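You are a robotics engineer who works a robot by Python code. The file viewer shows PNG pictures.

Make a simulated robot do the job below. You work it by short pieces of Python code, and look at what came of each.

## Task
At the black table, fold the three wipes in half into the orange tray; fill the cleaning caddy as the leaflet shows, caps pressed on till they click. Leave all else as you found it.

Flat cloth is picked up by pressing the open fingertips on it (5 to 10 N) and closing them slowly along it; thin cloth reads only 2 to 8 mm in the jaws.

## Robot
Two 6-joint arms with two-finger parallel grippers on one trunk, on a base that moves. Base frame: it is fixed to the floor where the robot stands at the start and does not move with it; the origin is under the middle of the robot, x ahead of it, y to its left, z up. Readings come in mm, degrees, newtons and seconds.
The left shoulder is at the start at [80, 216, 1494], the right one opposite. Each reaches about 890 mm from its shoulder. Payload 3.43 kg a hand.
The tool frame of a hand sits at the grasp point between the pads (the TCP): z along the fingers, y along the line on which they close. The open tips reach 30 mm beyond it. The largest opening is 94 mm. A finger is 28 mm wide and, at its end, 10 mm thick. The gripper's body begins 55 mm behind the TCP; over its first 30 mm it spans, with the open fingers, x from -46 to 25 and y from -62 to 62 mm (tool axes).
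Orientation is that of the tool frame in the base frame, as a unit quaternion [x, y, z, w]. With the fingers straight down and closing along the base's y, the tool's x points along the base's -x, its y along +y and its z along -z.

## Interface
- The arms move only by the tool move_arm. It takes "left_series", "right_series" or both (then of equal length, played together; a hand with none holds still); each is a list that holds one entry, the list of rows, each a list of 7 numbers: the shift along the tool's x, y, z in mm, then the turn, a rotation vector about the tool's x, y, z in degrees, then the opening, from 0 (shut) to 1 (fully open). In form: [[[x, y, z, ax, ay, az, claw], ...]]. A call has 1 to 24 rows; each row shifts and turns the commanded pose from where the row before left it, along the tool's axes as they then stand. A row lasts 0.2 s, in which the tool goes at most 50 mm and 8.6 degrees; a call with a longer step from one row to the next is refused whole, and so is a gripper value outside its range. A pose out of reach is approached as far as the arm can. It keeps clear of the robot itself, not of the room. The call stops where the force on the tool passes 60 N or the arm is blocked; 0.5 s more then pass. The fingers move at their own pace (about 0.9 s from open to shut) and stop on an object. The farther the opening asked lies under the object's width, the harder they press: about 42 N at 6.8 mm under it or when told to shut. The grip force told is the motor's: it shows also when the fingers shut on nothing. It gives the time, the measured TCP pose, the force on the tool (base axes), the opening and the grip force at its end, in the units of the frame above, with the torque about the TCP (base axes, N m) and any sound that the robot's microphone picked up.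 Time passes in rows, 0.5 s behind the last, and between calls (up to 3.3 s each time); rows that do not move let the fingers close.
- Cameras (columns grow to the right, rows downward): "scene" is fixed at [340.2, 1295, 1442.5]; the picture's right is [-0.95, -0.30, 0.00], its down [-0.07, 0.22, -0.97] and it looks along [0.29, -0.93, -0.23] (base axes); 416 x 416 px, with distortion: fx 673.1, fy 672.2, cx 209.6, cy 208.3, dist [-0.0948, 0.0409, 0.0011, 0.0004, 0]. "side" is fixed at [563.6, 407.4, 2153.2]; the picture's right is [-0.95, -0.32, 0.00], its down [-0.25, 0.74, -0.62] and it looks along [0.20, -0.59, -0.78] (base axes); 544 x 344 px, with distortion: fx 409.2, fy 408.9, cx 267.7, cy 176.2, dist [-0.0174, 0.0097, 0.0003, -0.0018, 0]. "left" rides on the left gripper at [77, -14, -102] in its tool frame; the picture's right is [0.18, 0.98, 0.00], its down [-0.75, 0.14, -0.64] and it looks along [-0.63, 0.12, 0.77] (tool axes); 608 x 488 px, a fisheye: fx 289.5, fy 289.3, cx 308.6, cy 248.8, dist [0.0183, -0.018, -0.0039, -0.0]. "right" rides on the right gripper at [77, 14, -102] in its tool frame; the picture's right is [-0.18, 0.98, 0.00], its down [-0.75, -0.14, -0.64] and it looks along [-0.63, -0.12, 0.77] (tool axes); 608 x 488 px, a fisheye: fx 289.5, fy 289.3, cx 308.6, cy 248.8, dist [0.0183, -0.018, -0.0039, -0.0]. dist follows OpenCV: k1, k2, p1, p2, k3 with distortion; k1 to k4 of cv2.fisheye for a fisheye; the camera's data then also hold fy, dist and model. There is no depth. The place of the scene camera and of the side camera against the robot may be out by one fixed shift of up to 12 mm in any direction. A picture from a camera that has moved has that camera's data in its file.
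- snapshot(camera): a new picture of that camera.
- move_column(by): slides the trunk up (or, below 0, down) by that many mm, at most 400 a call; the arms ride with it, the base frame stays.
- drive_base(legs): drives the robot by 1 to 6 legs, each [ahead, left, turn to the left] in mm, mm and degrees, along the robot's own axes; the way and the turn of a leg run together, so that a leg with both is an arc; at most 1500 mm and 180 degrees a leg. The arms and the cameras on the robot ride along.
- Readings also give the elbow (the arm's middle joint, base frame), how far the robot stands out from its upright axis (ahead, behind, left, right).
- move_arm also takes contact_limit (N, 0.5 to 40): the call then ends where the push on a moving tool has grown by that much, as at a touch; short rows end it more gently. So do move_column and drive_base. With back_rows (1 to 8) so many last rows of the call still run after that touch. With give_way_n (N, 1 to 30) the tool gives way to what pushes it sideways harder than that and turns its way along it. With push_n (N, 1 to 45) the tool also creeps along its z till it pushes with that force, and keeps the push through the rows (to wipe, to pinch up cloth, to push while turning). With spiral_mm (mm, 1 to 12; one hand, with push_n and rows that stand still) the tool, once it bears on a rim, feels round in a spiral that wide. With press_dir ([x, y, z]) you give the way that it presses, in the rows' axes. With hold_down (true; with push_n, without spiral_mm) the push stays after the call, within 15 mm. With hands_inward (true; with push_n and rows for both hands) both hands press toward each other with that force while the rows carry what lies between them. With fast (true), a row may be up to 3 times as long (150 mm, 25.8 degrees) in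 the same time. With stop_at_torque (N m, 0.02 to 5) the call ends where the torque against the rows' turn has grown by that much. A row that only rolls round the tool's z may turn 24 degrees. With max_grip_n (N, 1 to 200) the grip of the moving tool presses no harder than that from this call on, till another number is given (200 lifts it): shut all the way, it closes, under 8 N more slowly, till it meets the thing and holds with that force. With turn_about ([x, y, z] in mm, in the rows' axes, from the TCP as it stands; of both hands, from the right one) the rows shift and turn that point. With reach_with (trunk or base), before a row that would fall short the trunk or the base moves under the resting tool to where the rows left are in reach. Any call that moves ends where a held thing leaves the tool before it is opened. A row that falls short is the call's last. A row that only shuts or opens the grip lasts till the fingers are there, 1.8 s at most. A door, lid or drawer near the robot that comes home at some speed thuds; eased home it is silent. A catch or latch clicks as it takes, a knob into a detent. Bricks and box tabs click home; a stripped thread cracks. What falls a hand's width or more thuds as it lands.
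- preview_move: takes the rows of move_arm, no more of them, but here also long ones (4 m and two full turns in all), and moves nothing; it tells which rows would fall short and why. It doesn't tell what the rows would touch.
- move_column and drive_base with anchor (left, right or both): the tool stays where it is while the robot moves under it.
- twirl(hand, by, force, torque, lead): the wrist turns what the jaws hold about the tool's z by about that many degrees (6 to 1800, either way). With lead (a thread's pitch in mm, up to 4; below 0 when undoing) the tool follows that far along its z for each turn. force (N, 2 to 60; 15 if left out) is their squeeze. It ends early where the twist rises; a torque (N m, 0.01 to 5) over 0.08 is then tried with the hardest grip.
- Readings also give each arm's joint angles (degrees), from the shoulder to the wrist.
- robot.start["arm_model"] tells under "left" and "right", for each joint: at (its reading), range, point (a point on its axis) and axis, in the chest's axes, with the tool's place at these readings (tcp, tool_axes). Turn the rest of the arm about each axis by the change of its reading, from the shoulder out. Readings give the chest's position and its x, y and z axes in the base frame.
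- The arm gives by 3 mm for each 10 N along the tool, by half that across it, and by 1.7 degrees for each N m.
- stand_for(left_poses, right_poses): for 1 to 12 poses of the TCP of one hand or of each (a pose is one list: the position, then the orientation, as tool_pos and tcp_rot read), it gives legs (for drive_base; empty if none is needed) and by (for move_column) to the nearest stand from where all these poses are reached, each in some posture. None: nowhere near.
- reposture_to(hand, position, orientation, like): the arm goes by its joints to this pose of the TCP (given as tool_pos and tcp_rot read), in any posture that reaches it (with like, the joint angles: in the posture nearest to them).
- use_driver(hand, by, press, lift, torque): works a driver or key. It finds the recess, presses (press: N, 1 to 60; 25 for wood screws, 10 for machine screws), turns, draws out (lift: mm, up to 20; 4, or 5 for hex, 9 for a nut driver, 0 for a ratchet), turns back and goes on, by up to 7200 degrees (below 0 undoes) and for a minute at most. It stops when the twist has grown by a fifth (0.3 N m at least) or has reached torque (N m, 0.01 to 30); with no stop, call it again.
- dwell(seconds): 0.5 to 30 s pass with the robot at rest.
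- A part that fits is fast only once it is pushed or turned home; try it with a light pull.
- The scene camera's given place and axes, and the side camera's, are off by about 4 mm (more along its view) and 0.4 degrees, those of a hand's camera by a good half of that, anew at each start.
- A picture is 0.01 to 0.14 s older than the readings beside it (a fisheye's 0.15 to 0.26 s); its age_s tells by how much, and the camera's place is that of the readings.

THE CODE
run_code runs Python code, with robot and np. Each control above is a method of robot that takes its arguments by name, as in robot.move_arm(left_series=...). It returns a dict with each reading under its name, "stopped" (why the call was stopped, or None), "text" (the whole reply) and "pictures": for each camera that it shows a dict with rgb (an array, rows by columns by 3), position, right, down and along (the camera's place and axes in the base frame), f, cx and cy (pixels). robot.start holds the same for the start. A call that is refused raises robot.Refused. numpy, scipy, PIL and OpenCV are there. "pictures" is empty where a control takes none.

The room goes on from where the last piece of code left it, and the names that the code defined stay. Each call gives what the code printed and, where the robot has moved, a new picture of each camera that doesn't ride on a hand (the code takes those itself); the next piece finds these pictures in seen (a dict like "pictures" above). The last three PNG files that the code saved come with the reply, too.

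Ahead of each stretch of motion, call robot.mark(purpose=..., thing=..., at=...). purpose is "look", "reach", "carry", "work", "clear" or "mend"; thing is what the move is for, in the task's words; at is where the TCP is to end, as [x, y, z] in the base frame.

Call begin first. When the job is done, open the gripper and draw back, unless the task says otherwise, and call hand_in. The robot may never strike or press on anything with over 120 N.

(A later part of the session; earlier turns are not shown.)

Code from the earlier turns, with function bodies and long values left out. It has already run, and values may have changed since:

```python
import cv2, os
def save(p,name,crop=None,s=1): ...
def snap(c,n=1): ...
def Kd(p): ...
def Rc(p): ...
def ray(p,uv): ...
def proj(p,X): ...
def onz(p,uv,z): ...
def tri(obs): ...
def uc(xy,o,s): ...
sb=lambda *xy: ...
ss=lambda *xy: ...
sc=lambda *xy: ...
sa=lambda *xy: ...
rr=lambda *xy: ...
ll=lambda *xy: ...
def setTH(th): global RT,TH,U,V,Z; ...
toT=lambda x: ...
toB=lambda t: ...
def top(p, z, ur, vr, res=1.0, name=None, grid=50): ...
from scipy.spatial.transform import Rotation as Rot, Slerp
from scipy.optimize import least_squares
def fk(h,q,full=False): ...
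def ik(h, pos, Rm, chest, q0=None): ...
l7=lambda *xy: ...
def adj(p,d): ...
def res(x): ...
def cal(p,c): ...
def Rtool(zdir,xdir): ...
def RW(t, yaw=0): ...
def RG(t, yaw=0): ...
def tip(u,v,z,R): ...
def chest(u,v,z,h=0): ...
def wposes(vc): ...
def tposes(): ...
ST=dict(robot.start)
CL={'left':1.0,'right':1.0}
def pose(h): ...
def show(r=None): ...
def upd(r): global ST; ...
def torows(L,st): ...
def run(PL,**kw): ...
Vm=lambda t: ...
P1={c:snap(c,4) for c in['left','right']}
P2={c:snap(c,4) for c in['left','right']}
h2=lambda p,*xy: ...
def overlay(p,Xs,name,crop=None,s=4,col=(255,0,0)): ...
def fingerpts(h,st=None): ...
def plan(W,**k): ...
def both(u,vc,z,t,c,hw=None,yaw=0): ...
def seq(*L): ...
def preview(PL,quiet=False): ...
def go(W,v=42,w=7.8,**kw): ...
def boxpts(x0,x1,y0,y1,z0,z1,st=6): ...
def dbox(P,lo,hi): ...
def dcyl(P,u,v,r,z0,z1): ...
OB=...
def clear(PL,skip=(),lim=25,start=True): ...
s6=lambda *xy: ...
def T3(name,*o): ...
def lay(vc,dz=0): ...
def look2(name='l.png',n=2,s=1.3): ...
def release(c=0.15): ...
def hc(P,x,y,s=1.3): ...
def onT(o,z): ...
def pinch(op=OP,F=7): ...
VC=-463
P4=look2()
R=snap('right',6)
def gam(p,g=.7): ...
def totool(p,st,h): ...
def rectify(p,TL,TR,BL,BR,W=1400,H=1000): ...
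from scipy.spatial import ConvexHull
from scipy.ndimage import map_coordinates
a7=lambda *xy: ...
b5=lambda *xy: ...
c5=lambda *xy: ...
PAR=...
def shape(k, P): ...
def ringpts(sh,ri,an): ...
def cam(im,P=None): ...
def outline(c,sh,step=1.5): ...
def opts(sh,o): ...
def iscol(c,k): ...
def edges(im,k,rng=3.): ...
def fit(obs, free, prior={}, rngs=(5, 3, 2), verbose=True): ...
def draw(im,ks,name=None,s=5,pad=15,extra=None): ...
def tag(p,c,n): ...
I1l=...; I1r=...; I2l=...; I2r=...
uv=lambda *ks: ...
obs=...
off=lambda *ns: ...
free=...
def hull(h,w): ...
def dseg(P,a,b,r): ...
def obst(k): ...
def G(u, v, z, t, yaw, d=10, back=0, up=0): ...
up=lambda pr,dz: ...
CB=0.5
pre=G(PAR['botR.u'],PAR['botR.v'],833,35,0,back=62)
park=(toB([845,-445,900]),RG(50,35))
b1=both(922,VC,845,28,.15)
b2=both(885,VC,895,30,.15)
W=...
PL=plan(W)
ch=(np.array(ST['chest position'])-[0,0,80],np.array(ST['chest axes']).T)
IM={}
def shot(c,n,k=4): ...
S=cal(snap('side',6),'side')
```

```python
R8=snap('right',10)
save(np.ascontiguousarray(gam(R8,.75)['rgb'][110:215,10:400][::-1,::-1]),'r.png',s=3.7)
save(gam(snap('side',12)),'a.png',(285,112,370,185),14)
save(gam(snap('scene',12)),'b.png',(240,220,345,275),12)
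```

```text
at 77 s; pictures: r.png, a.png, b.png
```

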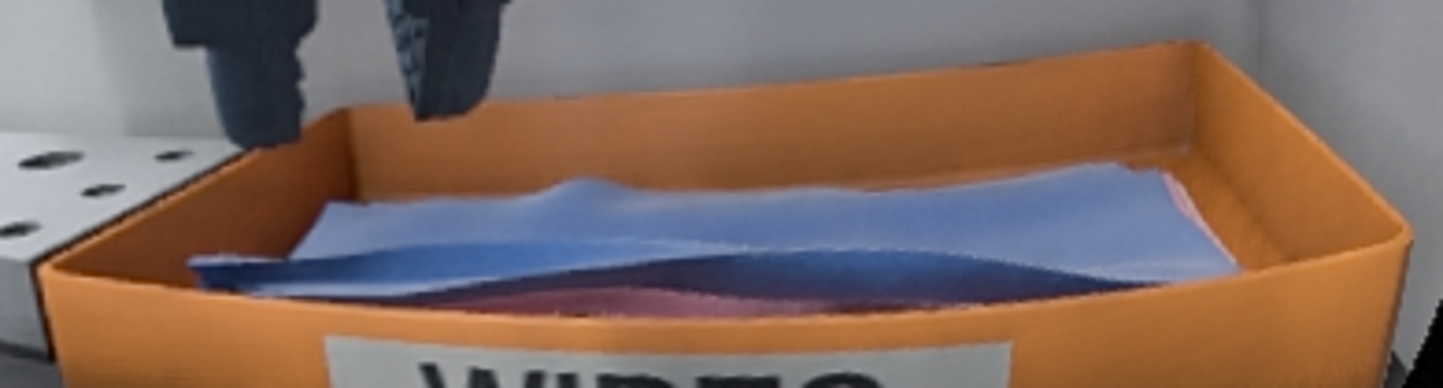

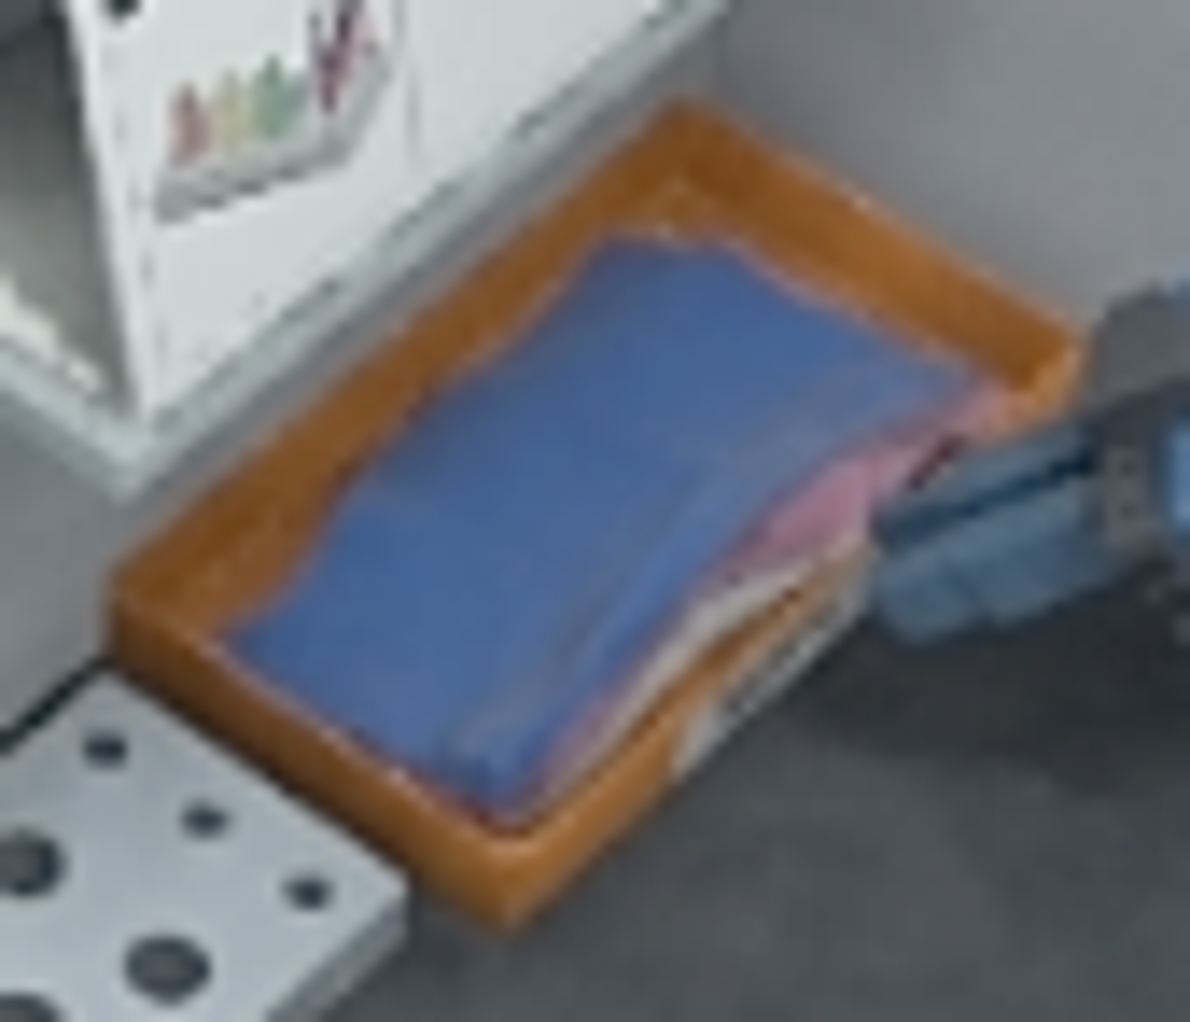

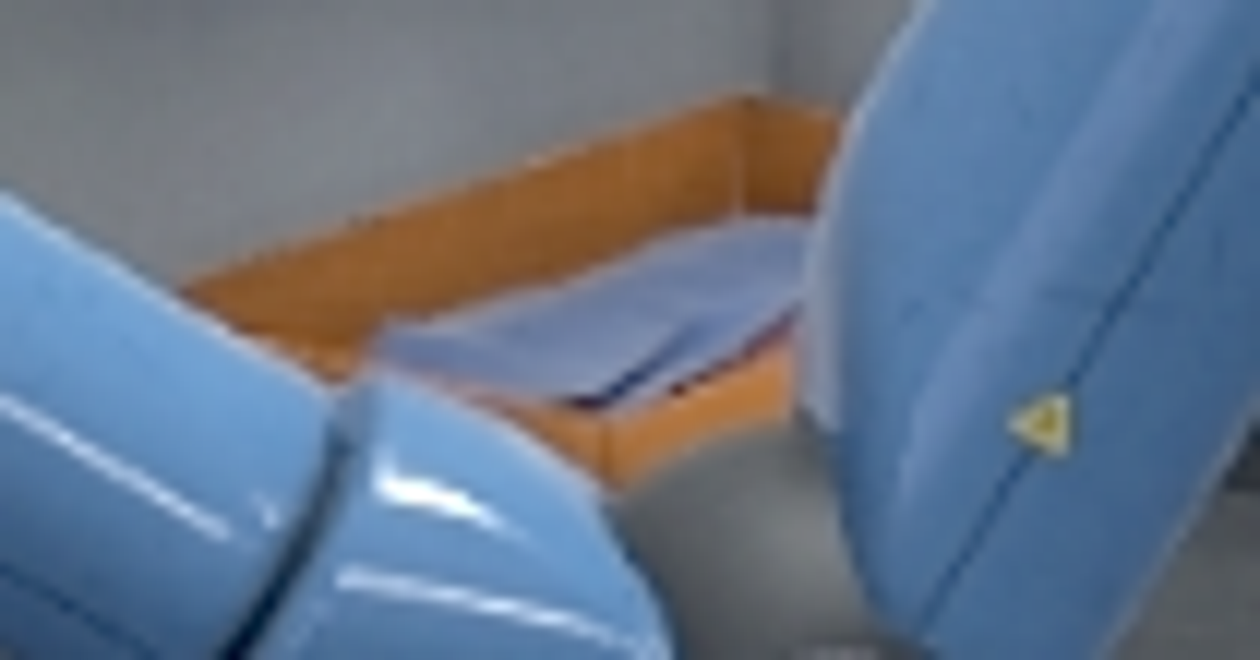

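```python
Rprev=P4['right'];Lprev=P4['left']
fl=lambda x,y:(R8,(399-((x+.5)/3.7-.5),214-((y+.5)/3.7-.5)))
A=T3('A',(Rprev,uc((910,652),(200,0),4)),fl(1112,163));B=T3('B',(Rprev,uc((833,775),(200,0),4)),fl(1163,172));print(np.linalg.norm(A-B))
for z in(788,795):
    print(z,[onT((Rprev,uc(xy,(200,0),4)),z)[:2] for xy in[(910,652),(833,775)]],[onT((Lprev,uc(xy,(230,70),4.5)),z)[:2] for xy in[(880,214),(891,268)]])
save(np.ascontiguousarray(gam(R8,.75)['rgb'][135:185,55:135][::-1,::-1]),'r.png',s=14)
im=gam(R,.75)['rgb'][130:240,350:450];im=np.clip((im.astype(float)-60)*1.8,0,255).astype(np.uint8);save(im,'a.png',s=10)
```

```text
A [1064.8 -575.2  780.4] [3.9 3.9]
B [1030.9 -585.8  789.7] [1.5 1.5]
36.68253497709182
788 [array([1053.4, -565.4]), array([1031.6, -585.3])] [array([1032.7, -329.9]), array([1040.1, -338.3])]
795 [array([1045.4, -560.7]), array([1024.7, -579.6])] [array([1023.6, -328.4]), array([1030.6, -336.4])]
at 77 s; pictures: r.png, a.png
```

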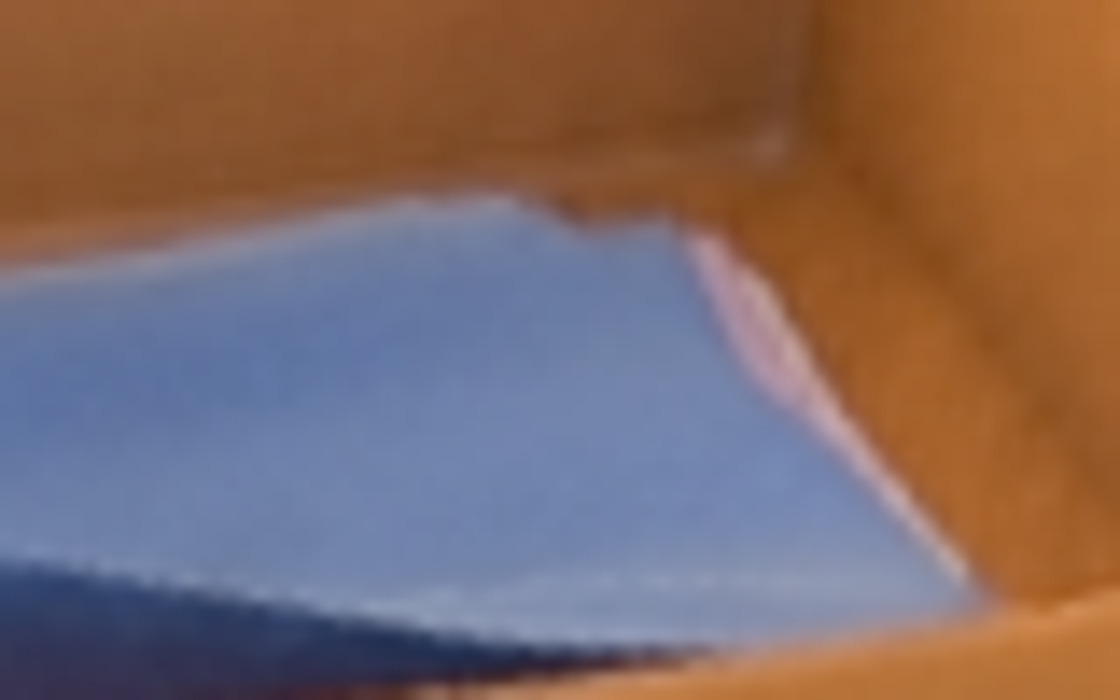

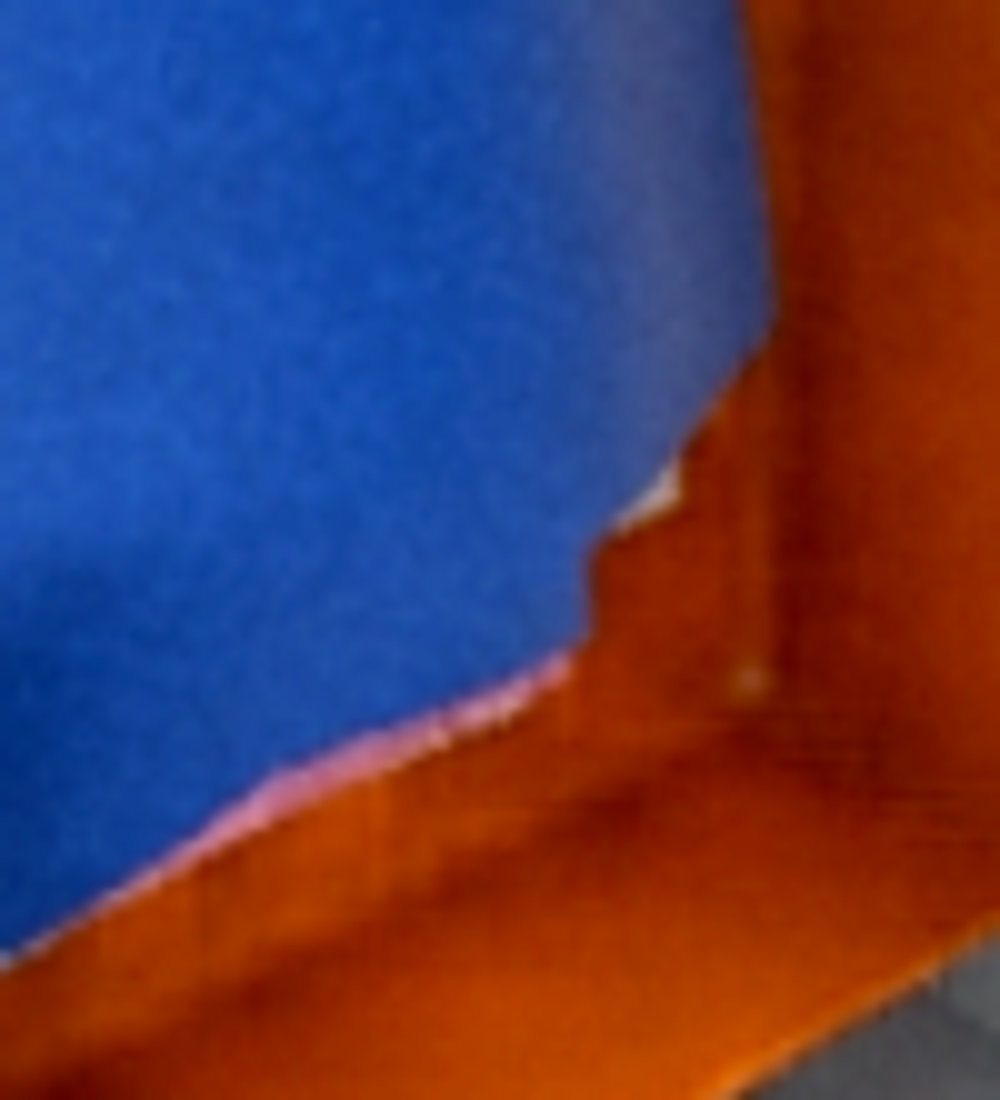

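```python
def edgepose(u,v,z,t=32,yaw=-6):
    R=RG(t,yaw);return toB([u,v,z])-R@[14,0,30],R
Wm={'right':[edgepose(930,-500,860,38,12)+(0.,),edgepose(1000,-545,822)+(0.,),edgepose(1008,-547,805)+(0.,)]}
clear(plan(Wm),lim=30);clear({'right':[edgepose(1008,-547,789)+(0.,),edgepose(986,-562,789)+(0.,)]},start=False)
robot.mark(purpose='mend',thing='blue wipe',at=Wm['right'][-1][0].tolist())
go(Wm,v=32)
Rm=shot('right','4r',6);save(gam(Rm),'r.png',s=2)
top(gam(Rm),790,(900,1080),(-620,-320),0.3,'a.png');
```

```text
clearance {('right', 'shelf'): (19.1, 7.7), ('right', 'table'): (26.0, 8.0)}
clearance {('right', 'table'): (10.0, 0.0), ('right', 'rwall'): (15.6, 1.0)}
t 79.6 stopped: None
  left tcpT [901.4 294.4 901.7] tipT [918.7 294.3 877.1] zdir [0.575, -0.005, -0.818] F [-0.6  0.8  1.9] w 45.8 g 0.1 q [42.1, 20.7, 0.0, 101.0, 23.1, -94.1, -35.4]
  right tcpT [1005.  -546.2  837.2] tipT [1020.7 -547.8  811.7] zdir [0.524, -0.053, -0.85] F [-1.1  0.3 -0.1] w 0.0 g 33.2 q [12.3, 18.1, 0.0, 94.0, 3.3, -80.6, -5.9]
  > right joints allow a turn about the tool's z of: [170.0, -160.0]
  chestT [ 371.  -225.7 1259.8]
  err right [ 1.   0.4 -0.7] 0.38
at 80 s; pictures: scene, side, r.png, a.png
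```

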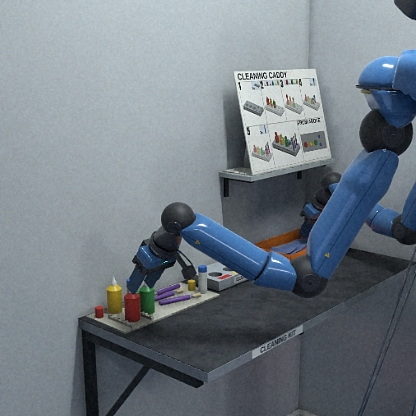

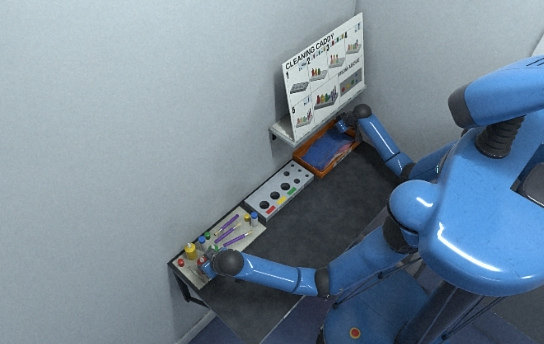

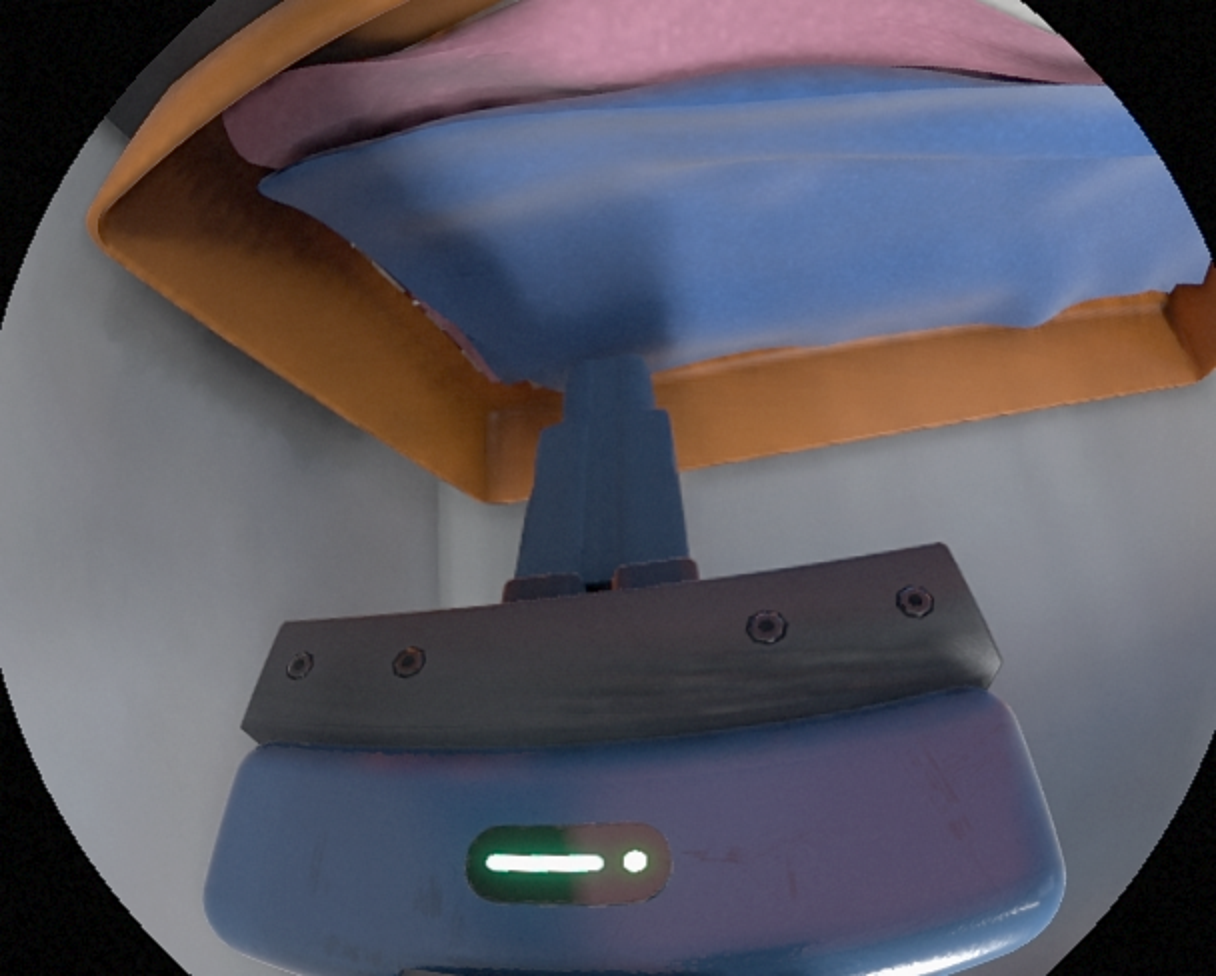

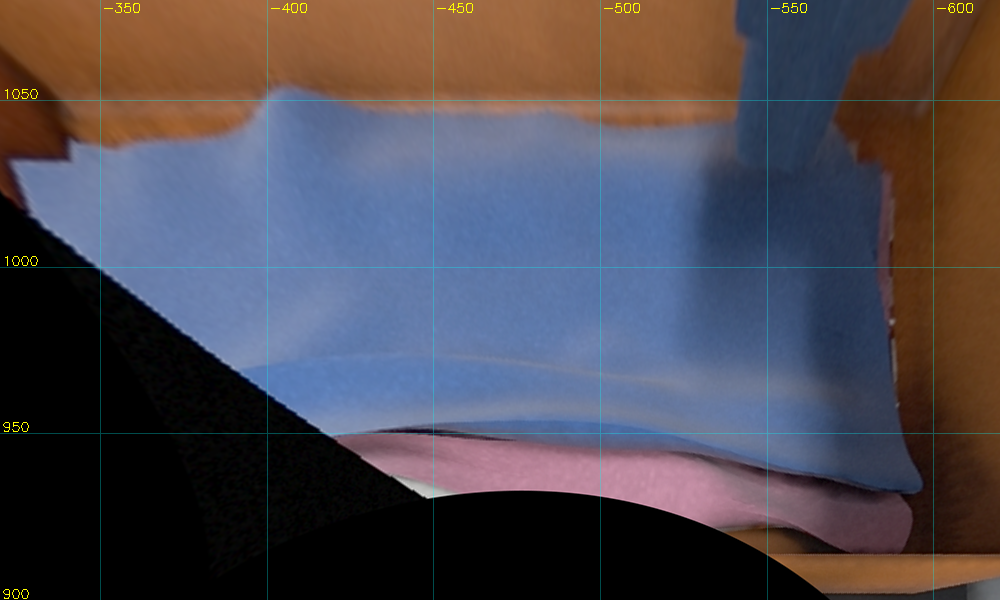

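```python
def snapf(c,n):
    ps=[robot.snapshot(camera=c)['pictures'][c]['rgb'].astype(float) for i in range(n)];return np.mean(ps,0)
F=snapf('right',24)
def enh(F,box,s,name):
    x0,y0,x1,y1=box;g=np.log(F.sum(2)+1);hp=g-cv2.GaussianBlur(g,(0,0),3)
    a=np.clip(128+hp*1500,0,255).astype(np.uint8)[y0:y1,x0:x1];b=np.clip(F[y0:y1,x0:x1]*2,0,255).astype(np.uint8)
    save(np.vstack([np.dstack([a]*3),b]),name,s=s)
enh(F,(120,70,360,215),5,'a.png');enh(F,(360,60,608,185),5,'b.png')
enh(R['rgb'].astype(float),(300,100,450,240),5,'c.png')
```

```text
at 80 s; pictures: a.png, b.png, c.png
```

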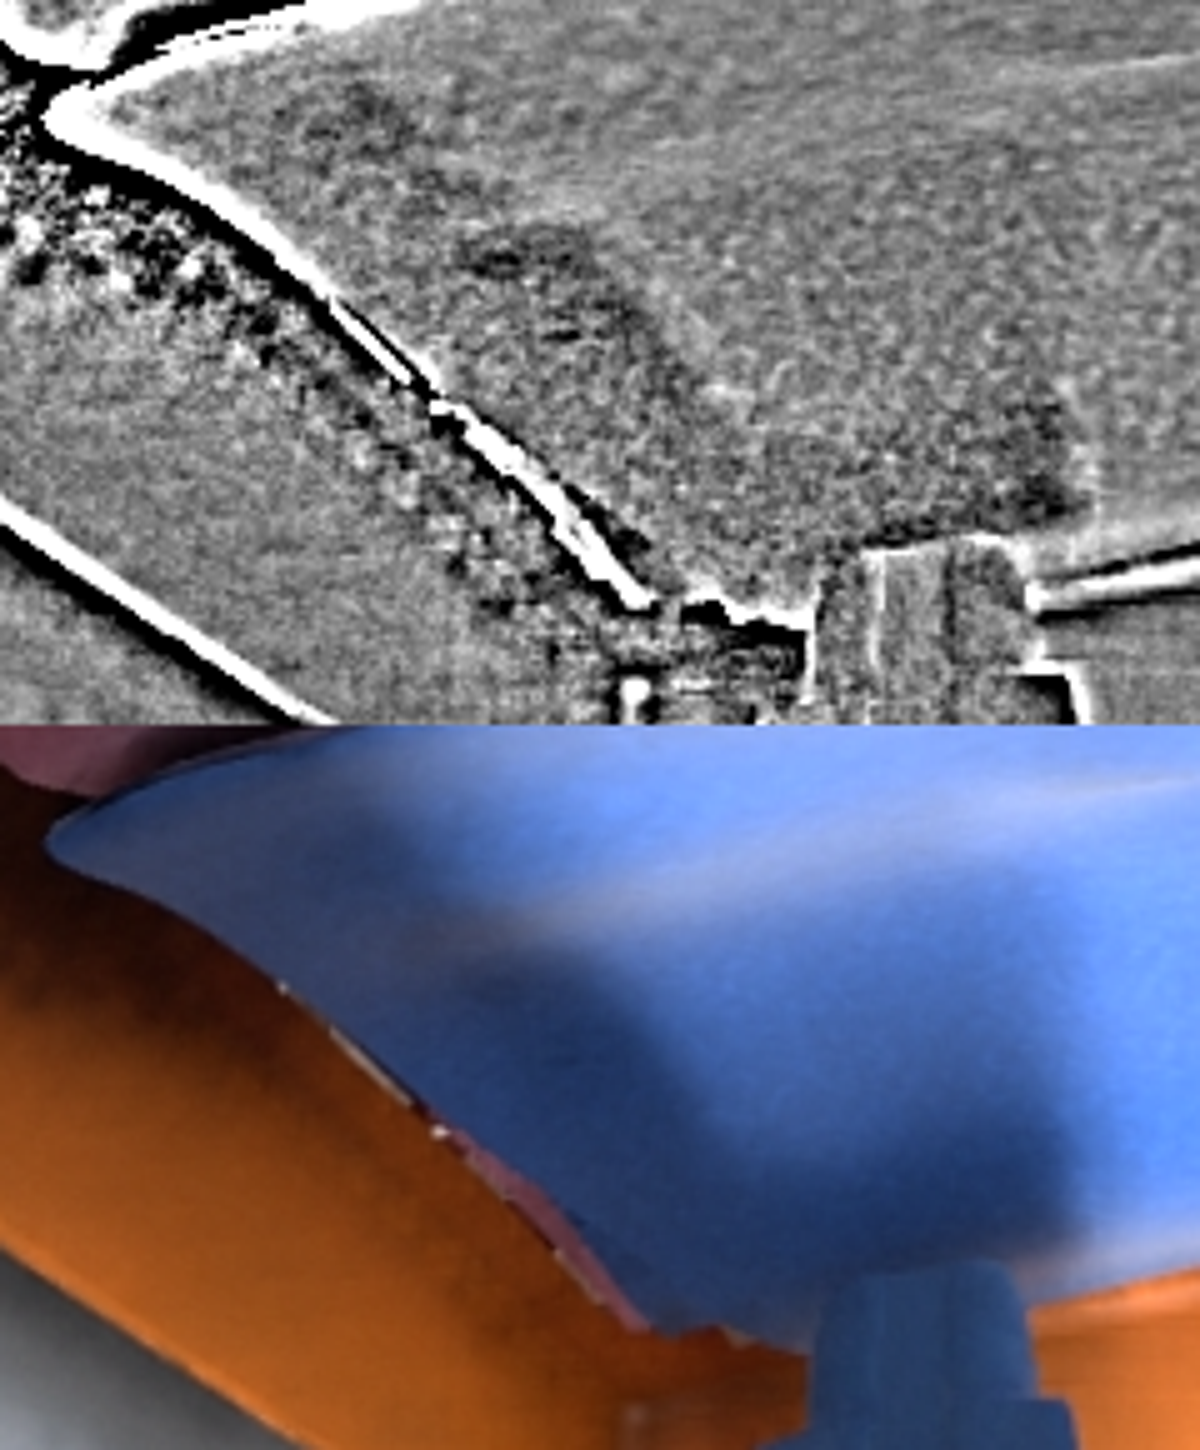

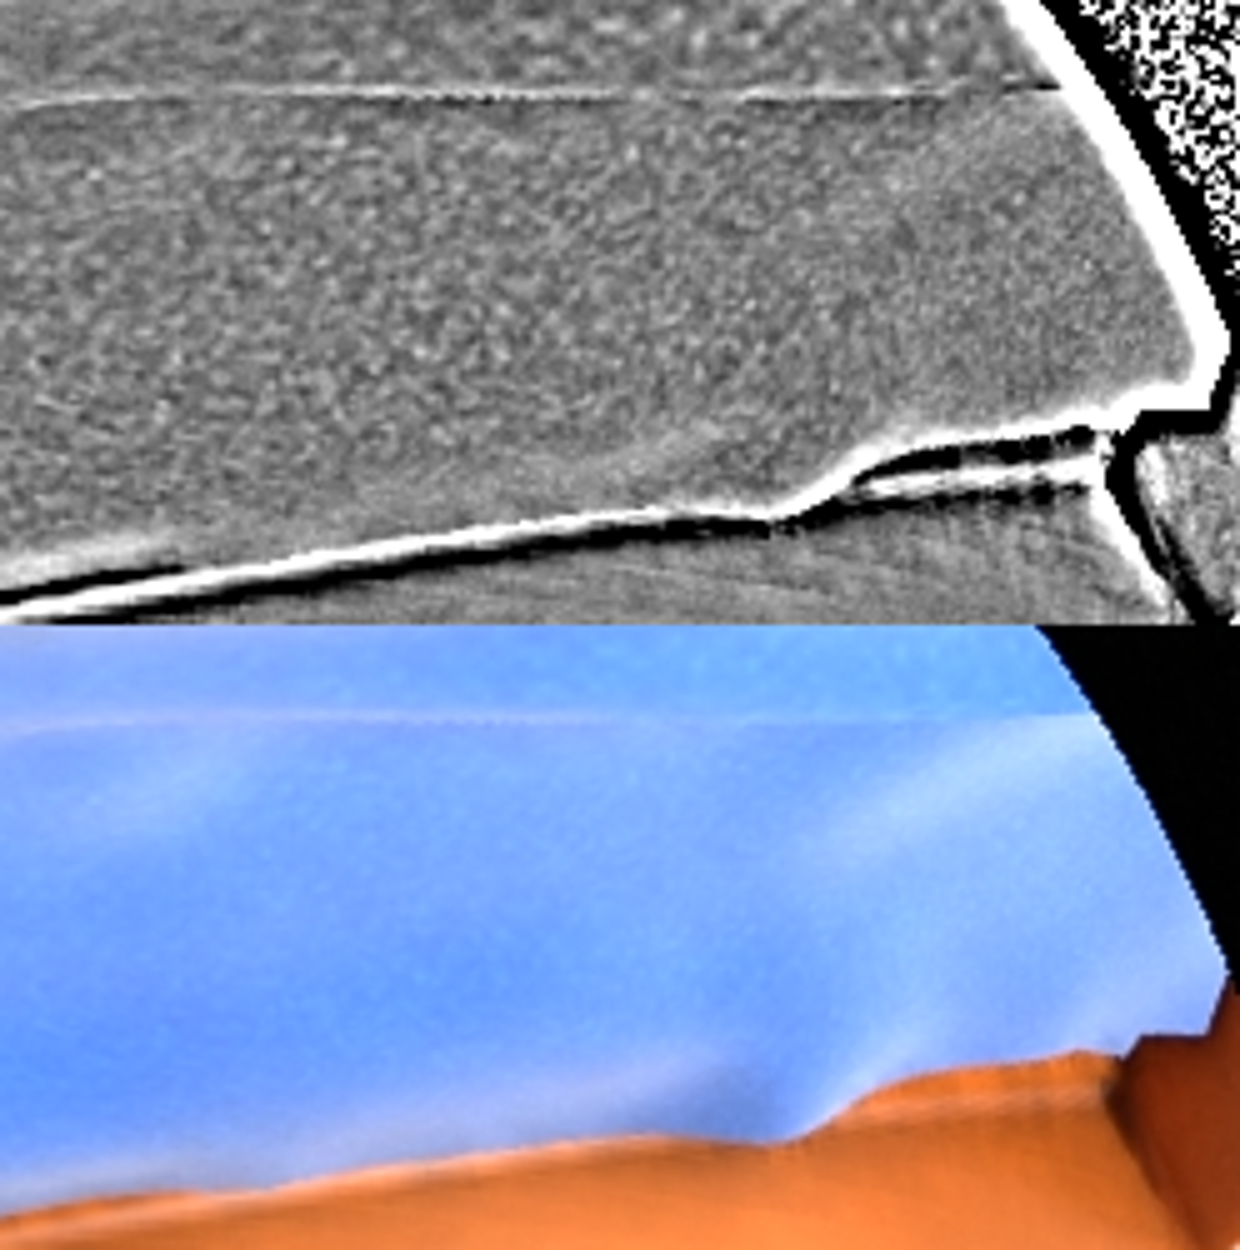

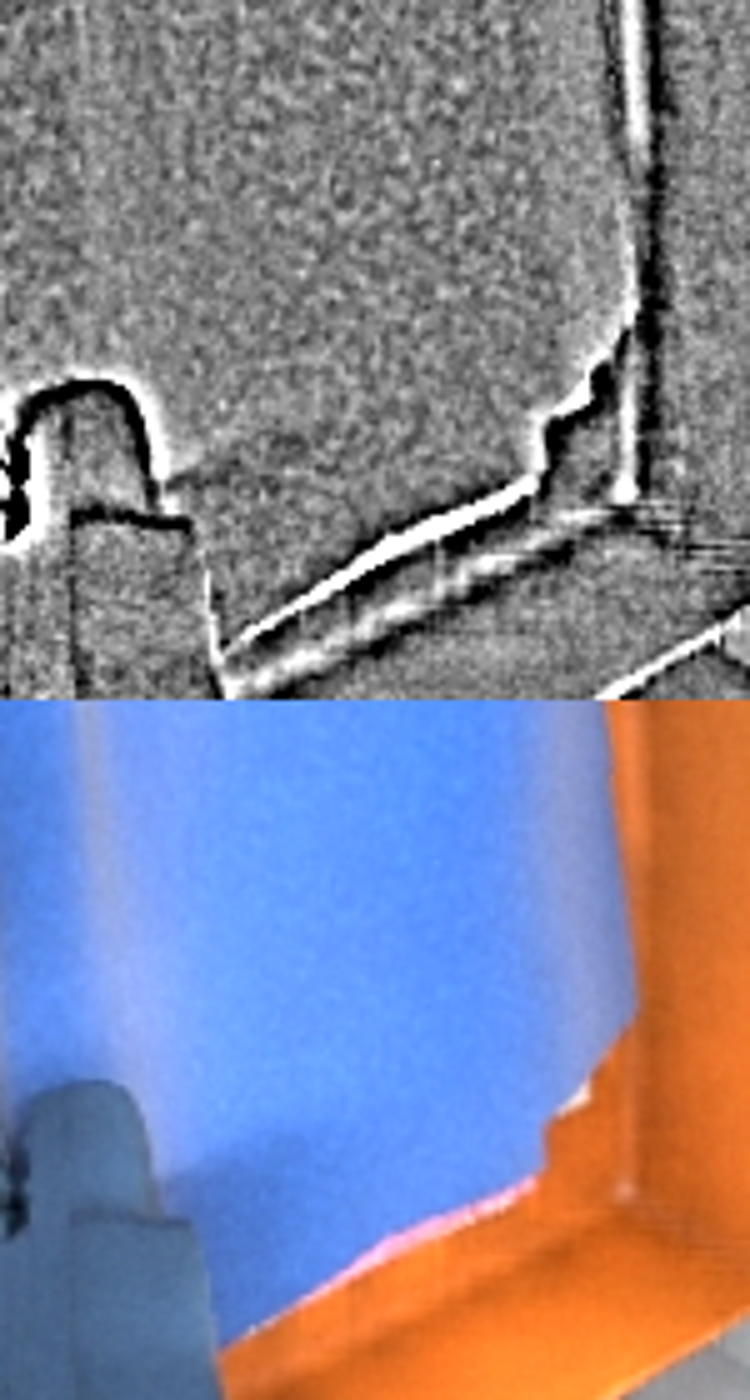

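```python
def tdir(h,d): return (pose(h)[1].T@toB(d)).tolist()
def still(h,n,c=None): return {h+'_series':[[[0,0,0,0,0,0,CL[h] if c is None else c]]*n]}
go({'right':[edgepose(1008,-547,792)+(0.,)]},v=12)
r=upd(robot.move_arm(**still('right',3),push_n=2,press_dir=tdir('right',[0,0,-1])))
p,R_=pose('right');print('edge',toT(p+R_@[14,0,30]))
```

```text
t 80.4 stopped: None
  left tcpT [901.4 294.5 901.6] tipT [918.6 294.4 877. ] zdir [0.575, -0.005, -0.818] F [-0.7  0.9  1.9] w 45.8 g 0.1 q [42.1, 20.7, 0.0, 101.0, 23.1, -94.1, -35.4]
  right tcpT [1002.9 -546.5  824.8] tipT [1018.9 -548.2  799.5] zdir [0.533, -0.057, -0.844] F [-0.1  0.   0.1] w 0.0 g 32.9 q [12.3, 16.8, 0.0, 93.2, 3.2, -77.8, -5.6]
  > right joints allow a turn about the tool's z of: [170.0, -160.0]
  chestT [ 370.9 -225.6 1259.8]
  err right [-1.1  0.1 -0.1] 0.43
t 81.3 stopped: None
  left tcpT [901.4 294.5 901.7] tipT [918.6 294.4 877.1] zdir [0.575, -0.005, -0.818] F [-0.8  0.8  1.8] w 45.8 g 0.0 q [42.1, 20.7, 0.0, 101.0, 23.1, -94.1, -35.4]
  right tcpT [1003.5 -546.5  822.9] tipT [1019.5 -548.3  797.6] zdir [0.535, -0.059, -0.843] F [-0.9 -0.3  0.7] w 0.0 g 32.8 q [12.3, 16.8, 0.0, 92.9, 3.2, -77.4, -5.6]
  > right joints allow a turn about the tool's z of: [170.0, -160.0]
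  chestT [ 370.8 -225.7 1259.9]
edge [1007.8 -547.   790.1]
at 81 s; pictures: scene, side
```

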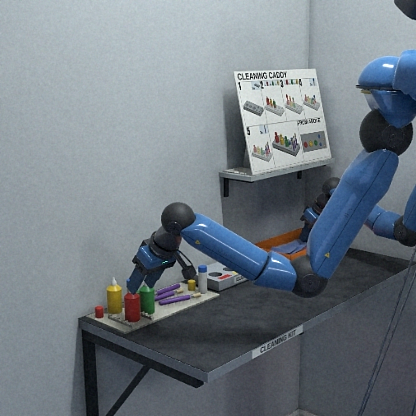

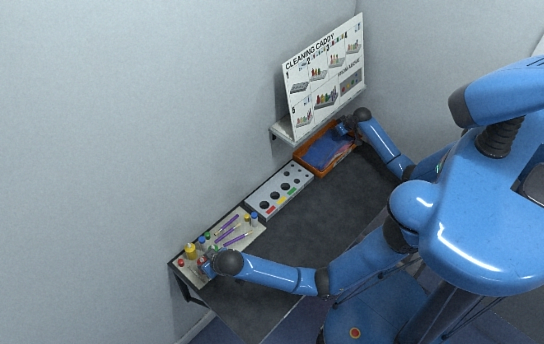

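```python
before=shot('right','5r',4)
d=np.array(tdir('right',[-21,-14,0]))/6
rows=[[0,0,0,0,0,0,0.]]*4+[[*map(float,d),0,0,0,0.]]*6
r=upd(robot.move_arm(right_series=[rows],push_n=3,press_dir=tdir('right',[0,0,-1])))
p,R_=pose('right');print('edge',toT(p+R_@[14,0,30]))
Rm=shot('right','6r',6);save(np.vstack([gam(before)['rgb'][:260],gam(Rm)['rgb'][:260]]),'r.png',s=2)
top(gam(Rm),790,(900,1080),(-620,-320),0.3,'a.png');
S=cal(snap('side',8),'side');top(gam(S),790,(880,1100),(-660,-280),0.4,'b.png');
```

```text
t 83.7 stopped: None
  left tcpT [901.2 294.7 901.6] tipT [918.5 294.5 877. ] zdir [0.575, -0.005, -0.818] F [-0.7  0.8  2. ] w 45.8 g 0.0 q [42.1, 20.7, 0.0, 101.0, 23.1, -94.1, -35.4]
  right tcpT [ 982.6 -560.6  821.8] tipT [ 998.7 -562.4  796.5] zdir [0.536, -0.059, -0.842] F [0.8 0.6 2.5] w 0.0 g 32.9 q [14.7, 14.1, 0.0, 96.5, 4.6, -78.3, -7.9]
  > right joints allow a turn about the tool's z of: [180.0, -160.0]
  chestT [ 370.6 -225.5 1259.8]
edge [ 986.9 -561.1  789. ]
at 84 s; pictures: scene, side, r.png, a.png, b.png
```

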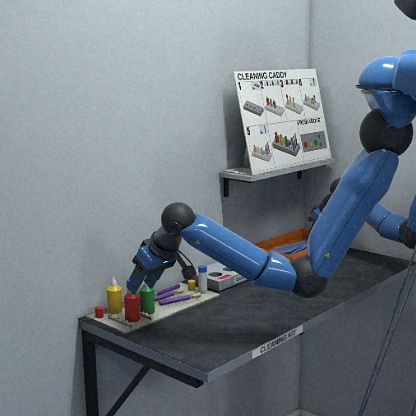

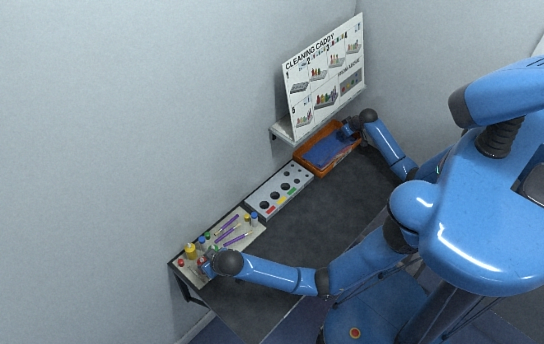

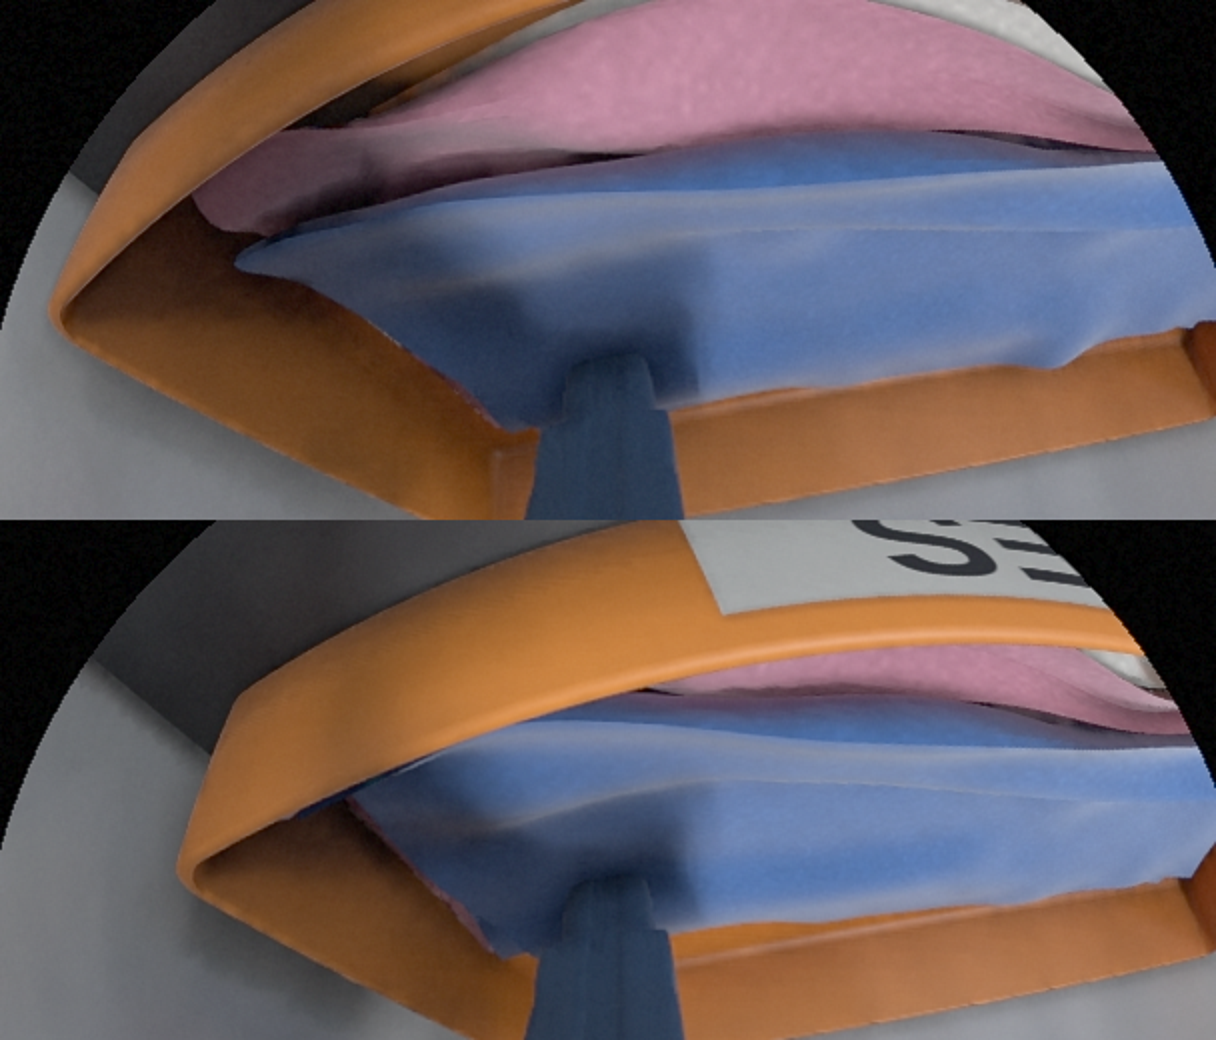

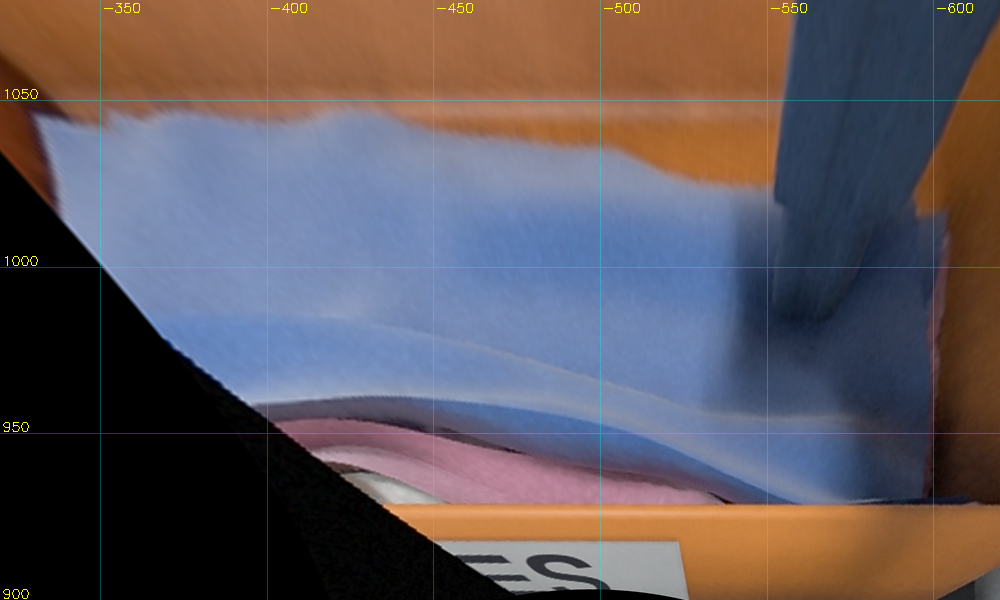

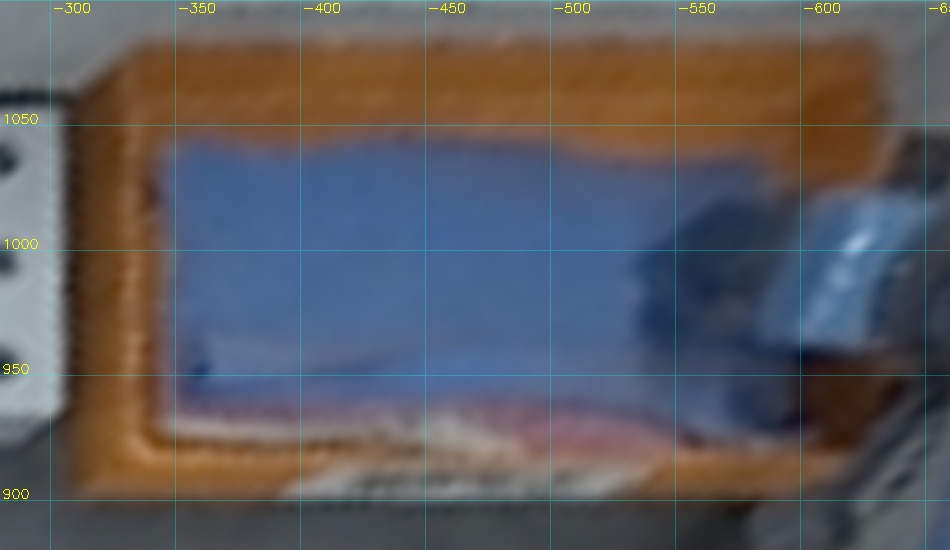

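```python
d=np.array(tdir('right',[18,13,0]))/5
r=upd(robot.move_arm(right_series=[[[*map(float,d),0,0,0,0.]]*5],push_n=3,press_dir=tdir('right',[0,0,-1])))
robot.mark(purpose='clear',thing='blue wipe',at=park[0].tolist())
Wm={'right':[edgepose(1000,-546,812)+(0.,),edgepose(930,-500,865,40,12)+(0.,),(toB([850,-445,915]),RG(46,35),0.)]}
clear(plan(Wm),lim=20,skip=('table',));go(Wm,v=32)
Rm=shot('right','7r',8);save(np.ascontiguousarray(gam(Rm,.75)['rgb'][100:215,10:400][::-1,::-1]),'r.png',s=3.7)
S=cal(snap('side',12),'side');top(gam(S),790,(880,1100),(-660,-280),0.35,'b.png');
```

```text
t 85.1 stopped: None
  left tcpT [901.1 294.6 901.6] tipT [918.4 294.5 877. ] zdir [0.575, -0.005, -0.818] F [-0.6  0.7  1.9] w 45.8 g 0.1 q [42.1, 20.7, 0.0, 101.0, 23.1, -94.1, -35.4]
  right tcpT [1000.2 -548.   821.5] tipT [1016.1 -549.8  796.2] zdir [0.532, -0.061, -0.845] F [-1.6 -1.2  4.2] w 0.0 g 32.4 q [12.5, 16.4, 0.0, 93.2, 3.2, -77.4, -5.8]
  > right joints allow a turn about the tool's z of: [170.0, -160.0]
  chestT [ 370.5 -225.5 1259.8]
clearance {}
t 87.3 stopped: None
  left tcpT [901.3 295.2 902. ] tipT [918.5 295.1 877.4] zdir [0.575, -0.005, -0.818] F [-0.2  0.6  1.4] w 45.8 g 0.1 q [42.2, 20.8, 0.0, 101.0, 23.2, -94.2, -35.4]
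  right tcpT [ 849.9 -445.3  915.2] tipT [ 867.7 -432.8  894.4] zdir [0.591, 0.415, -0.692] F [ 0.6 -0.5 -0.6] w 0.0 g 33.0 q [18.2, -3.5, 0.0, 130.4, 35.3, -93.9, -39.8]
  > right joints allow a turn about the tool's z of: [210.0, -130.0]
  chestT [ 370.8 -225.6 1259.8]
  err right [-0.1 -0.3  0.2] 0.28
at 87 s; pictures: scene, side, r.png, b.png
```

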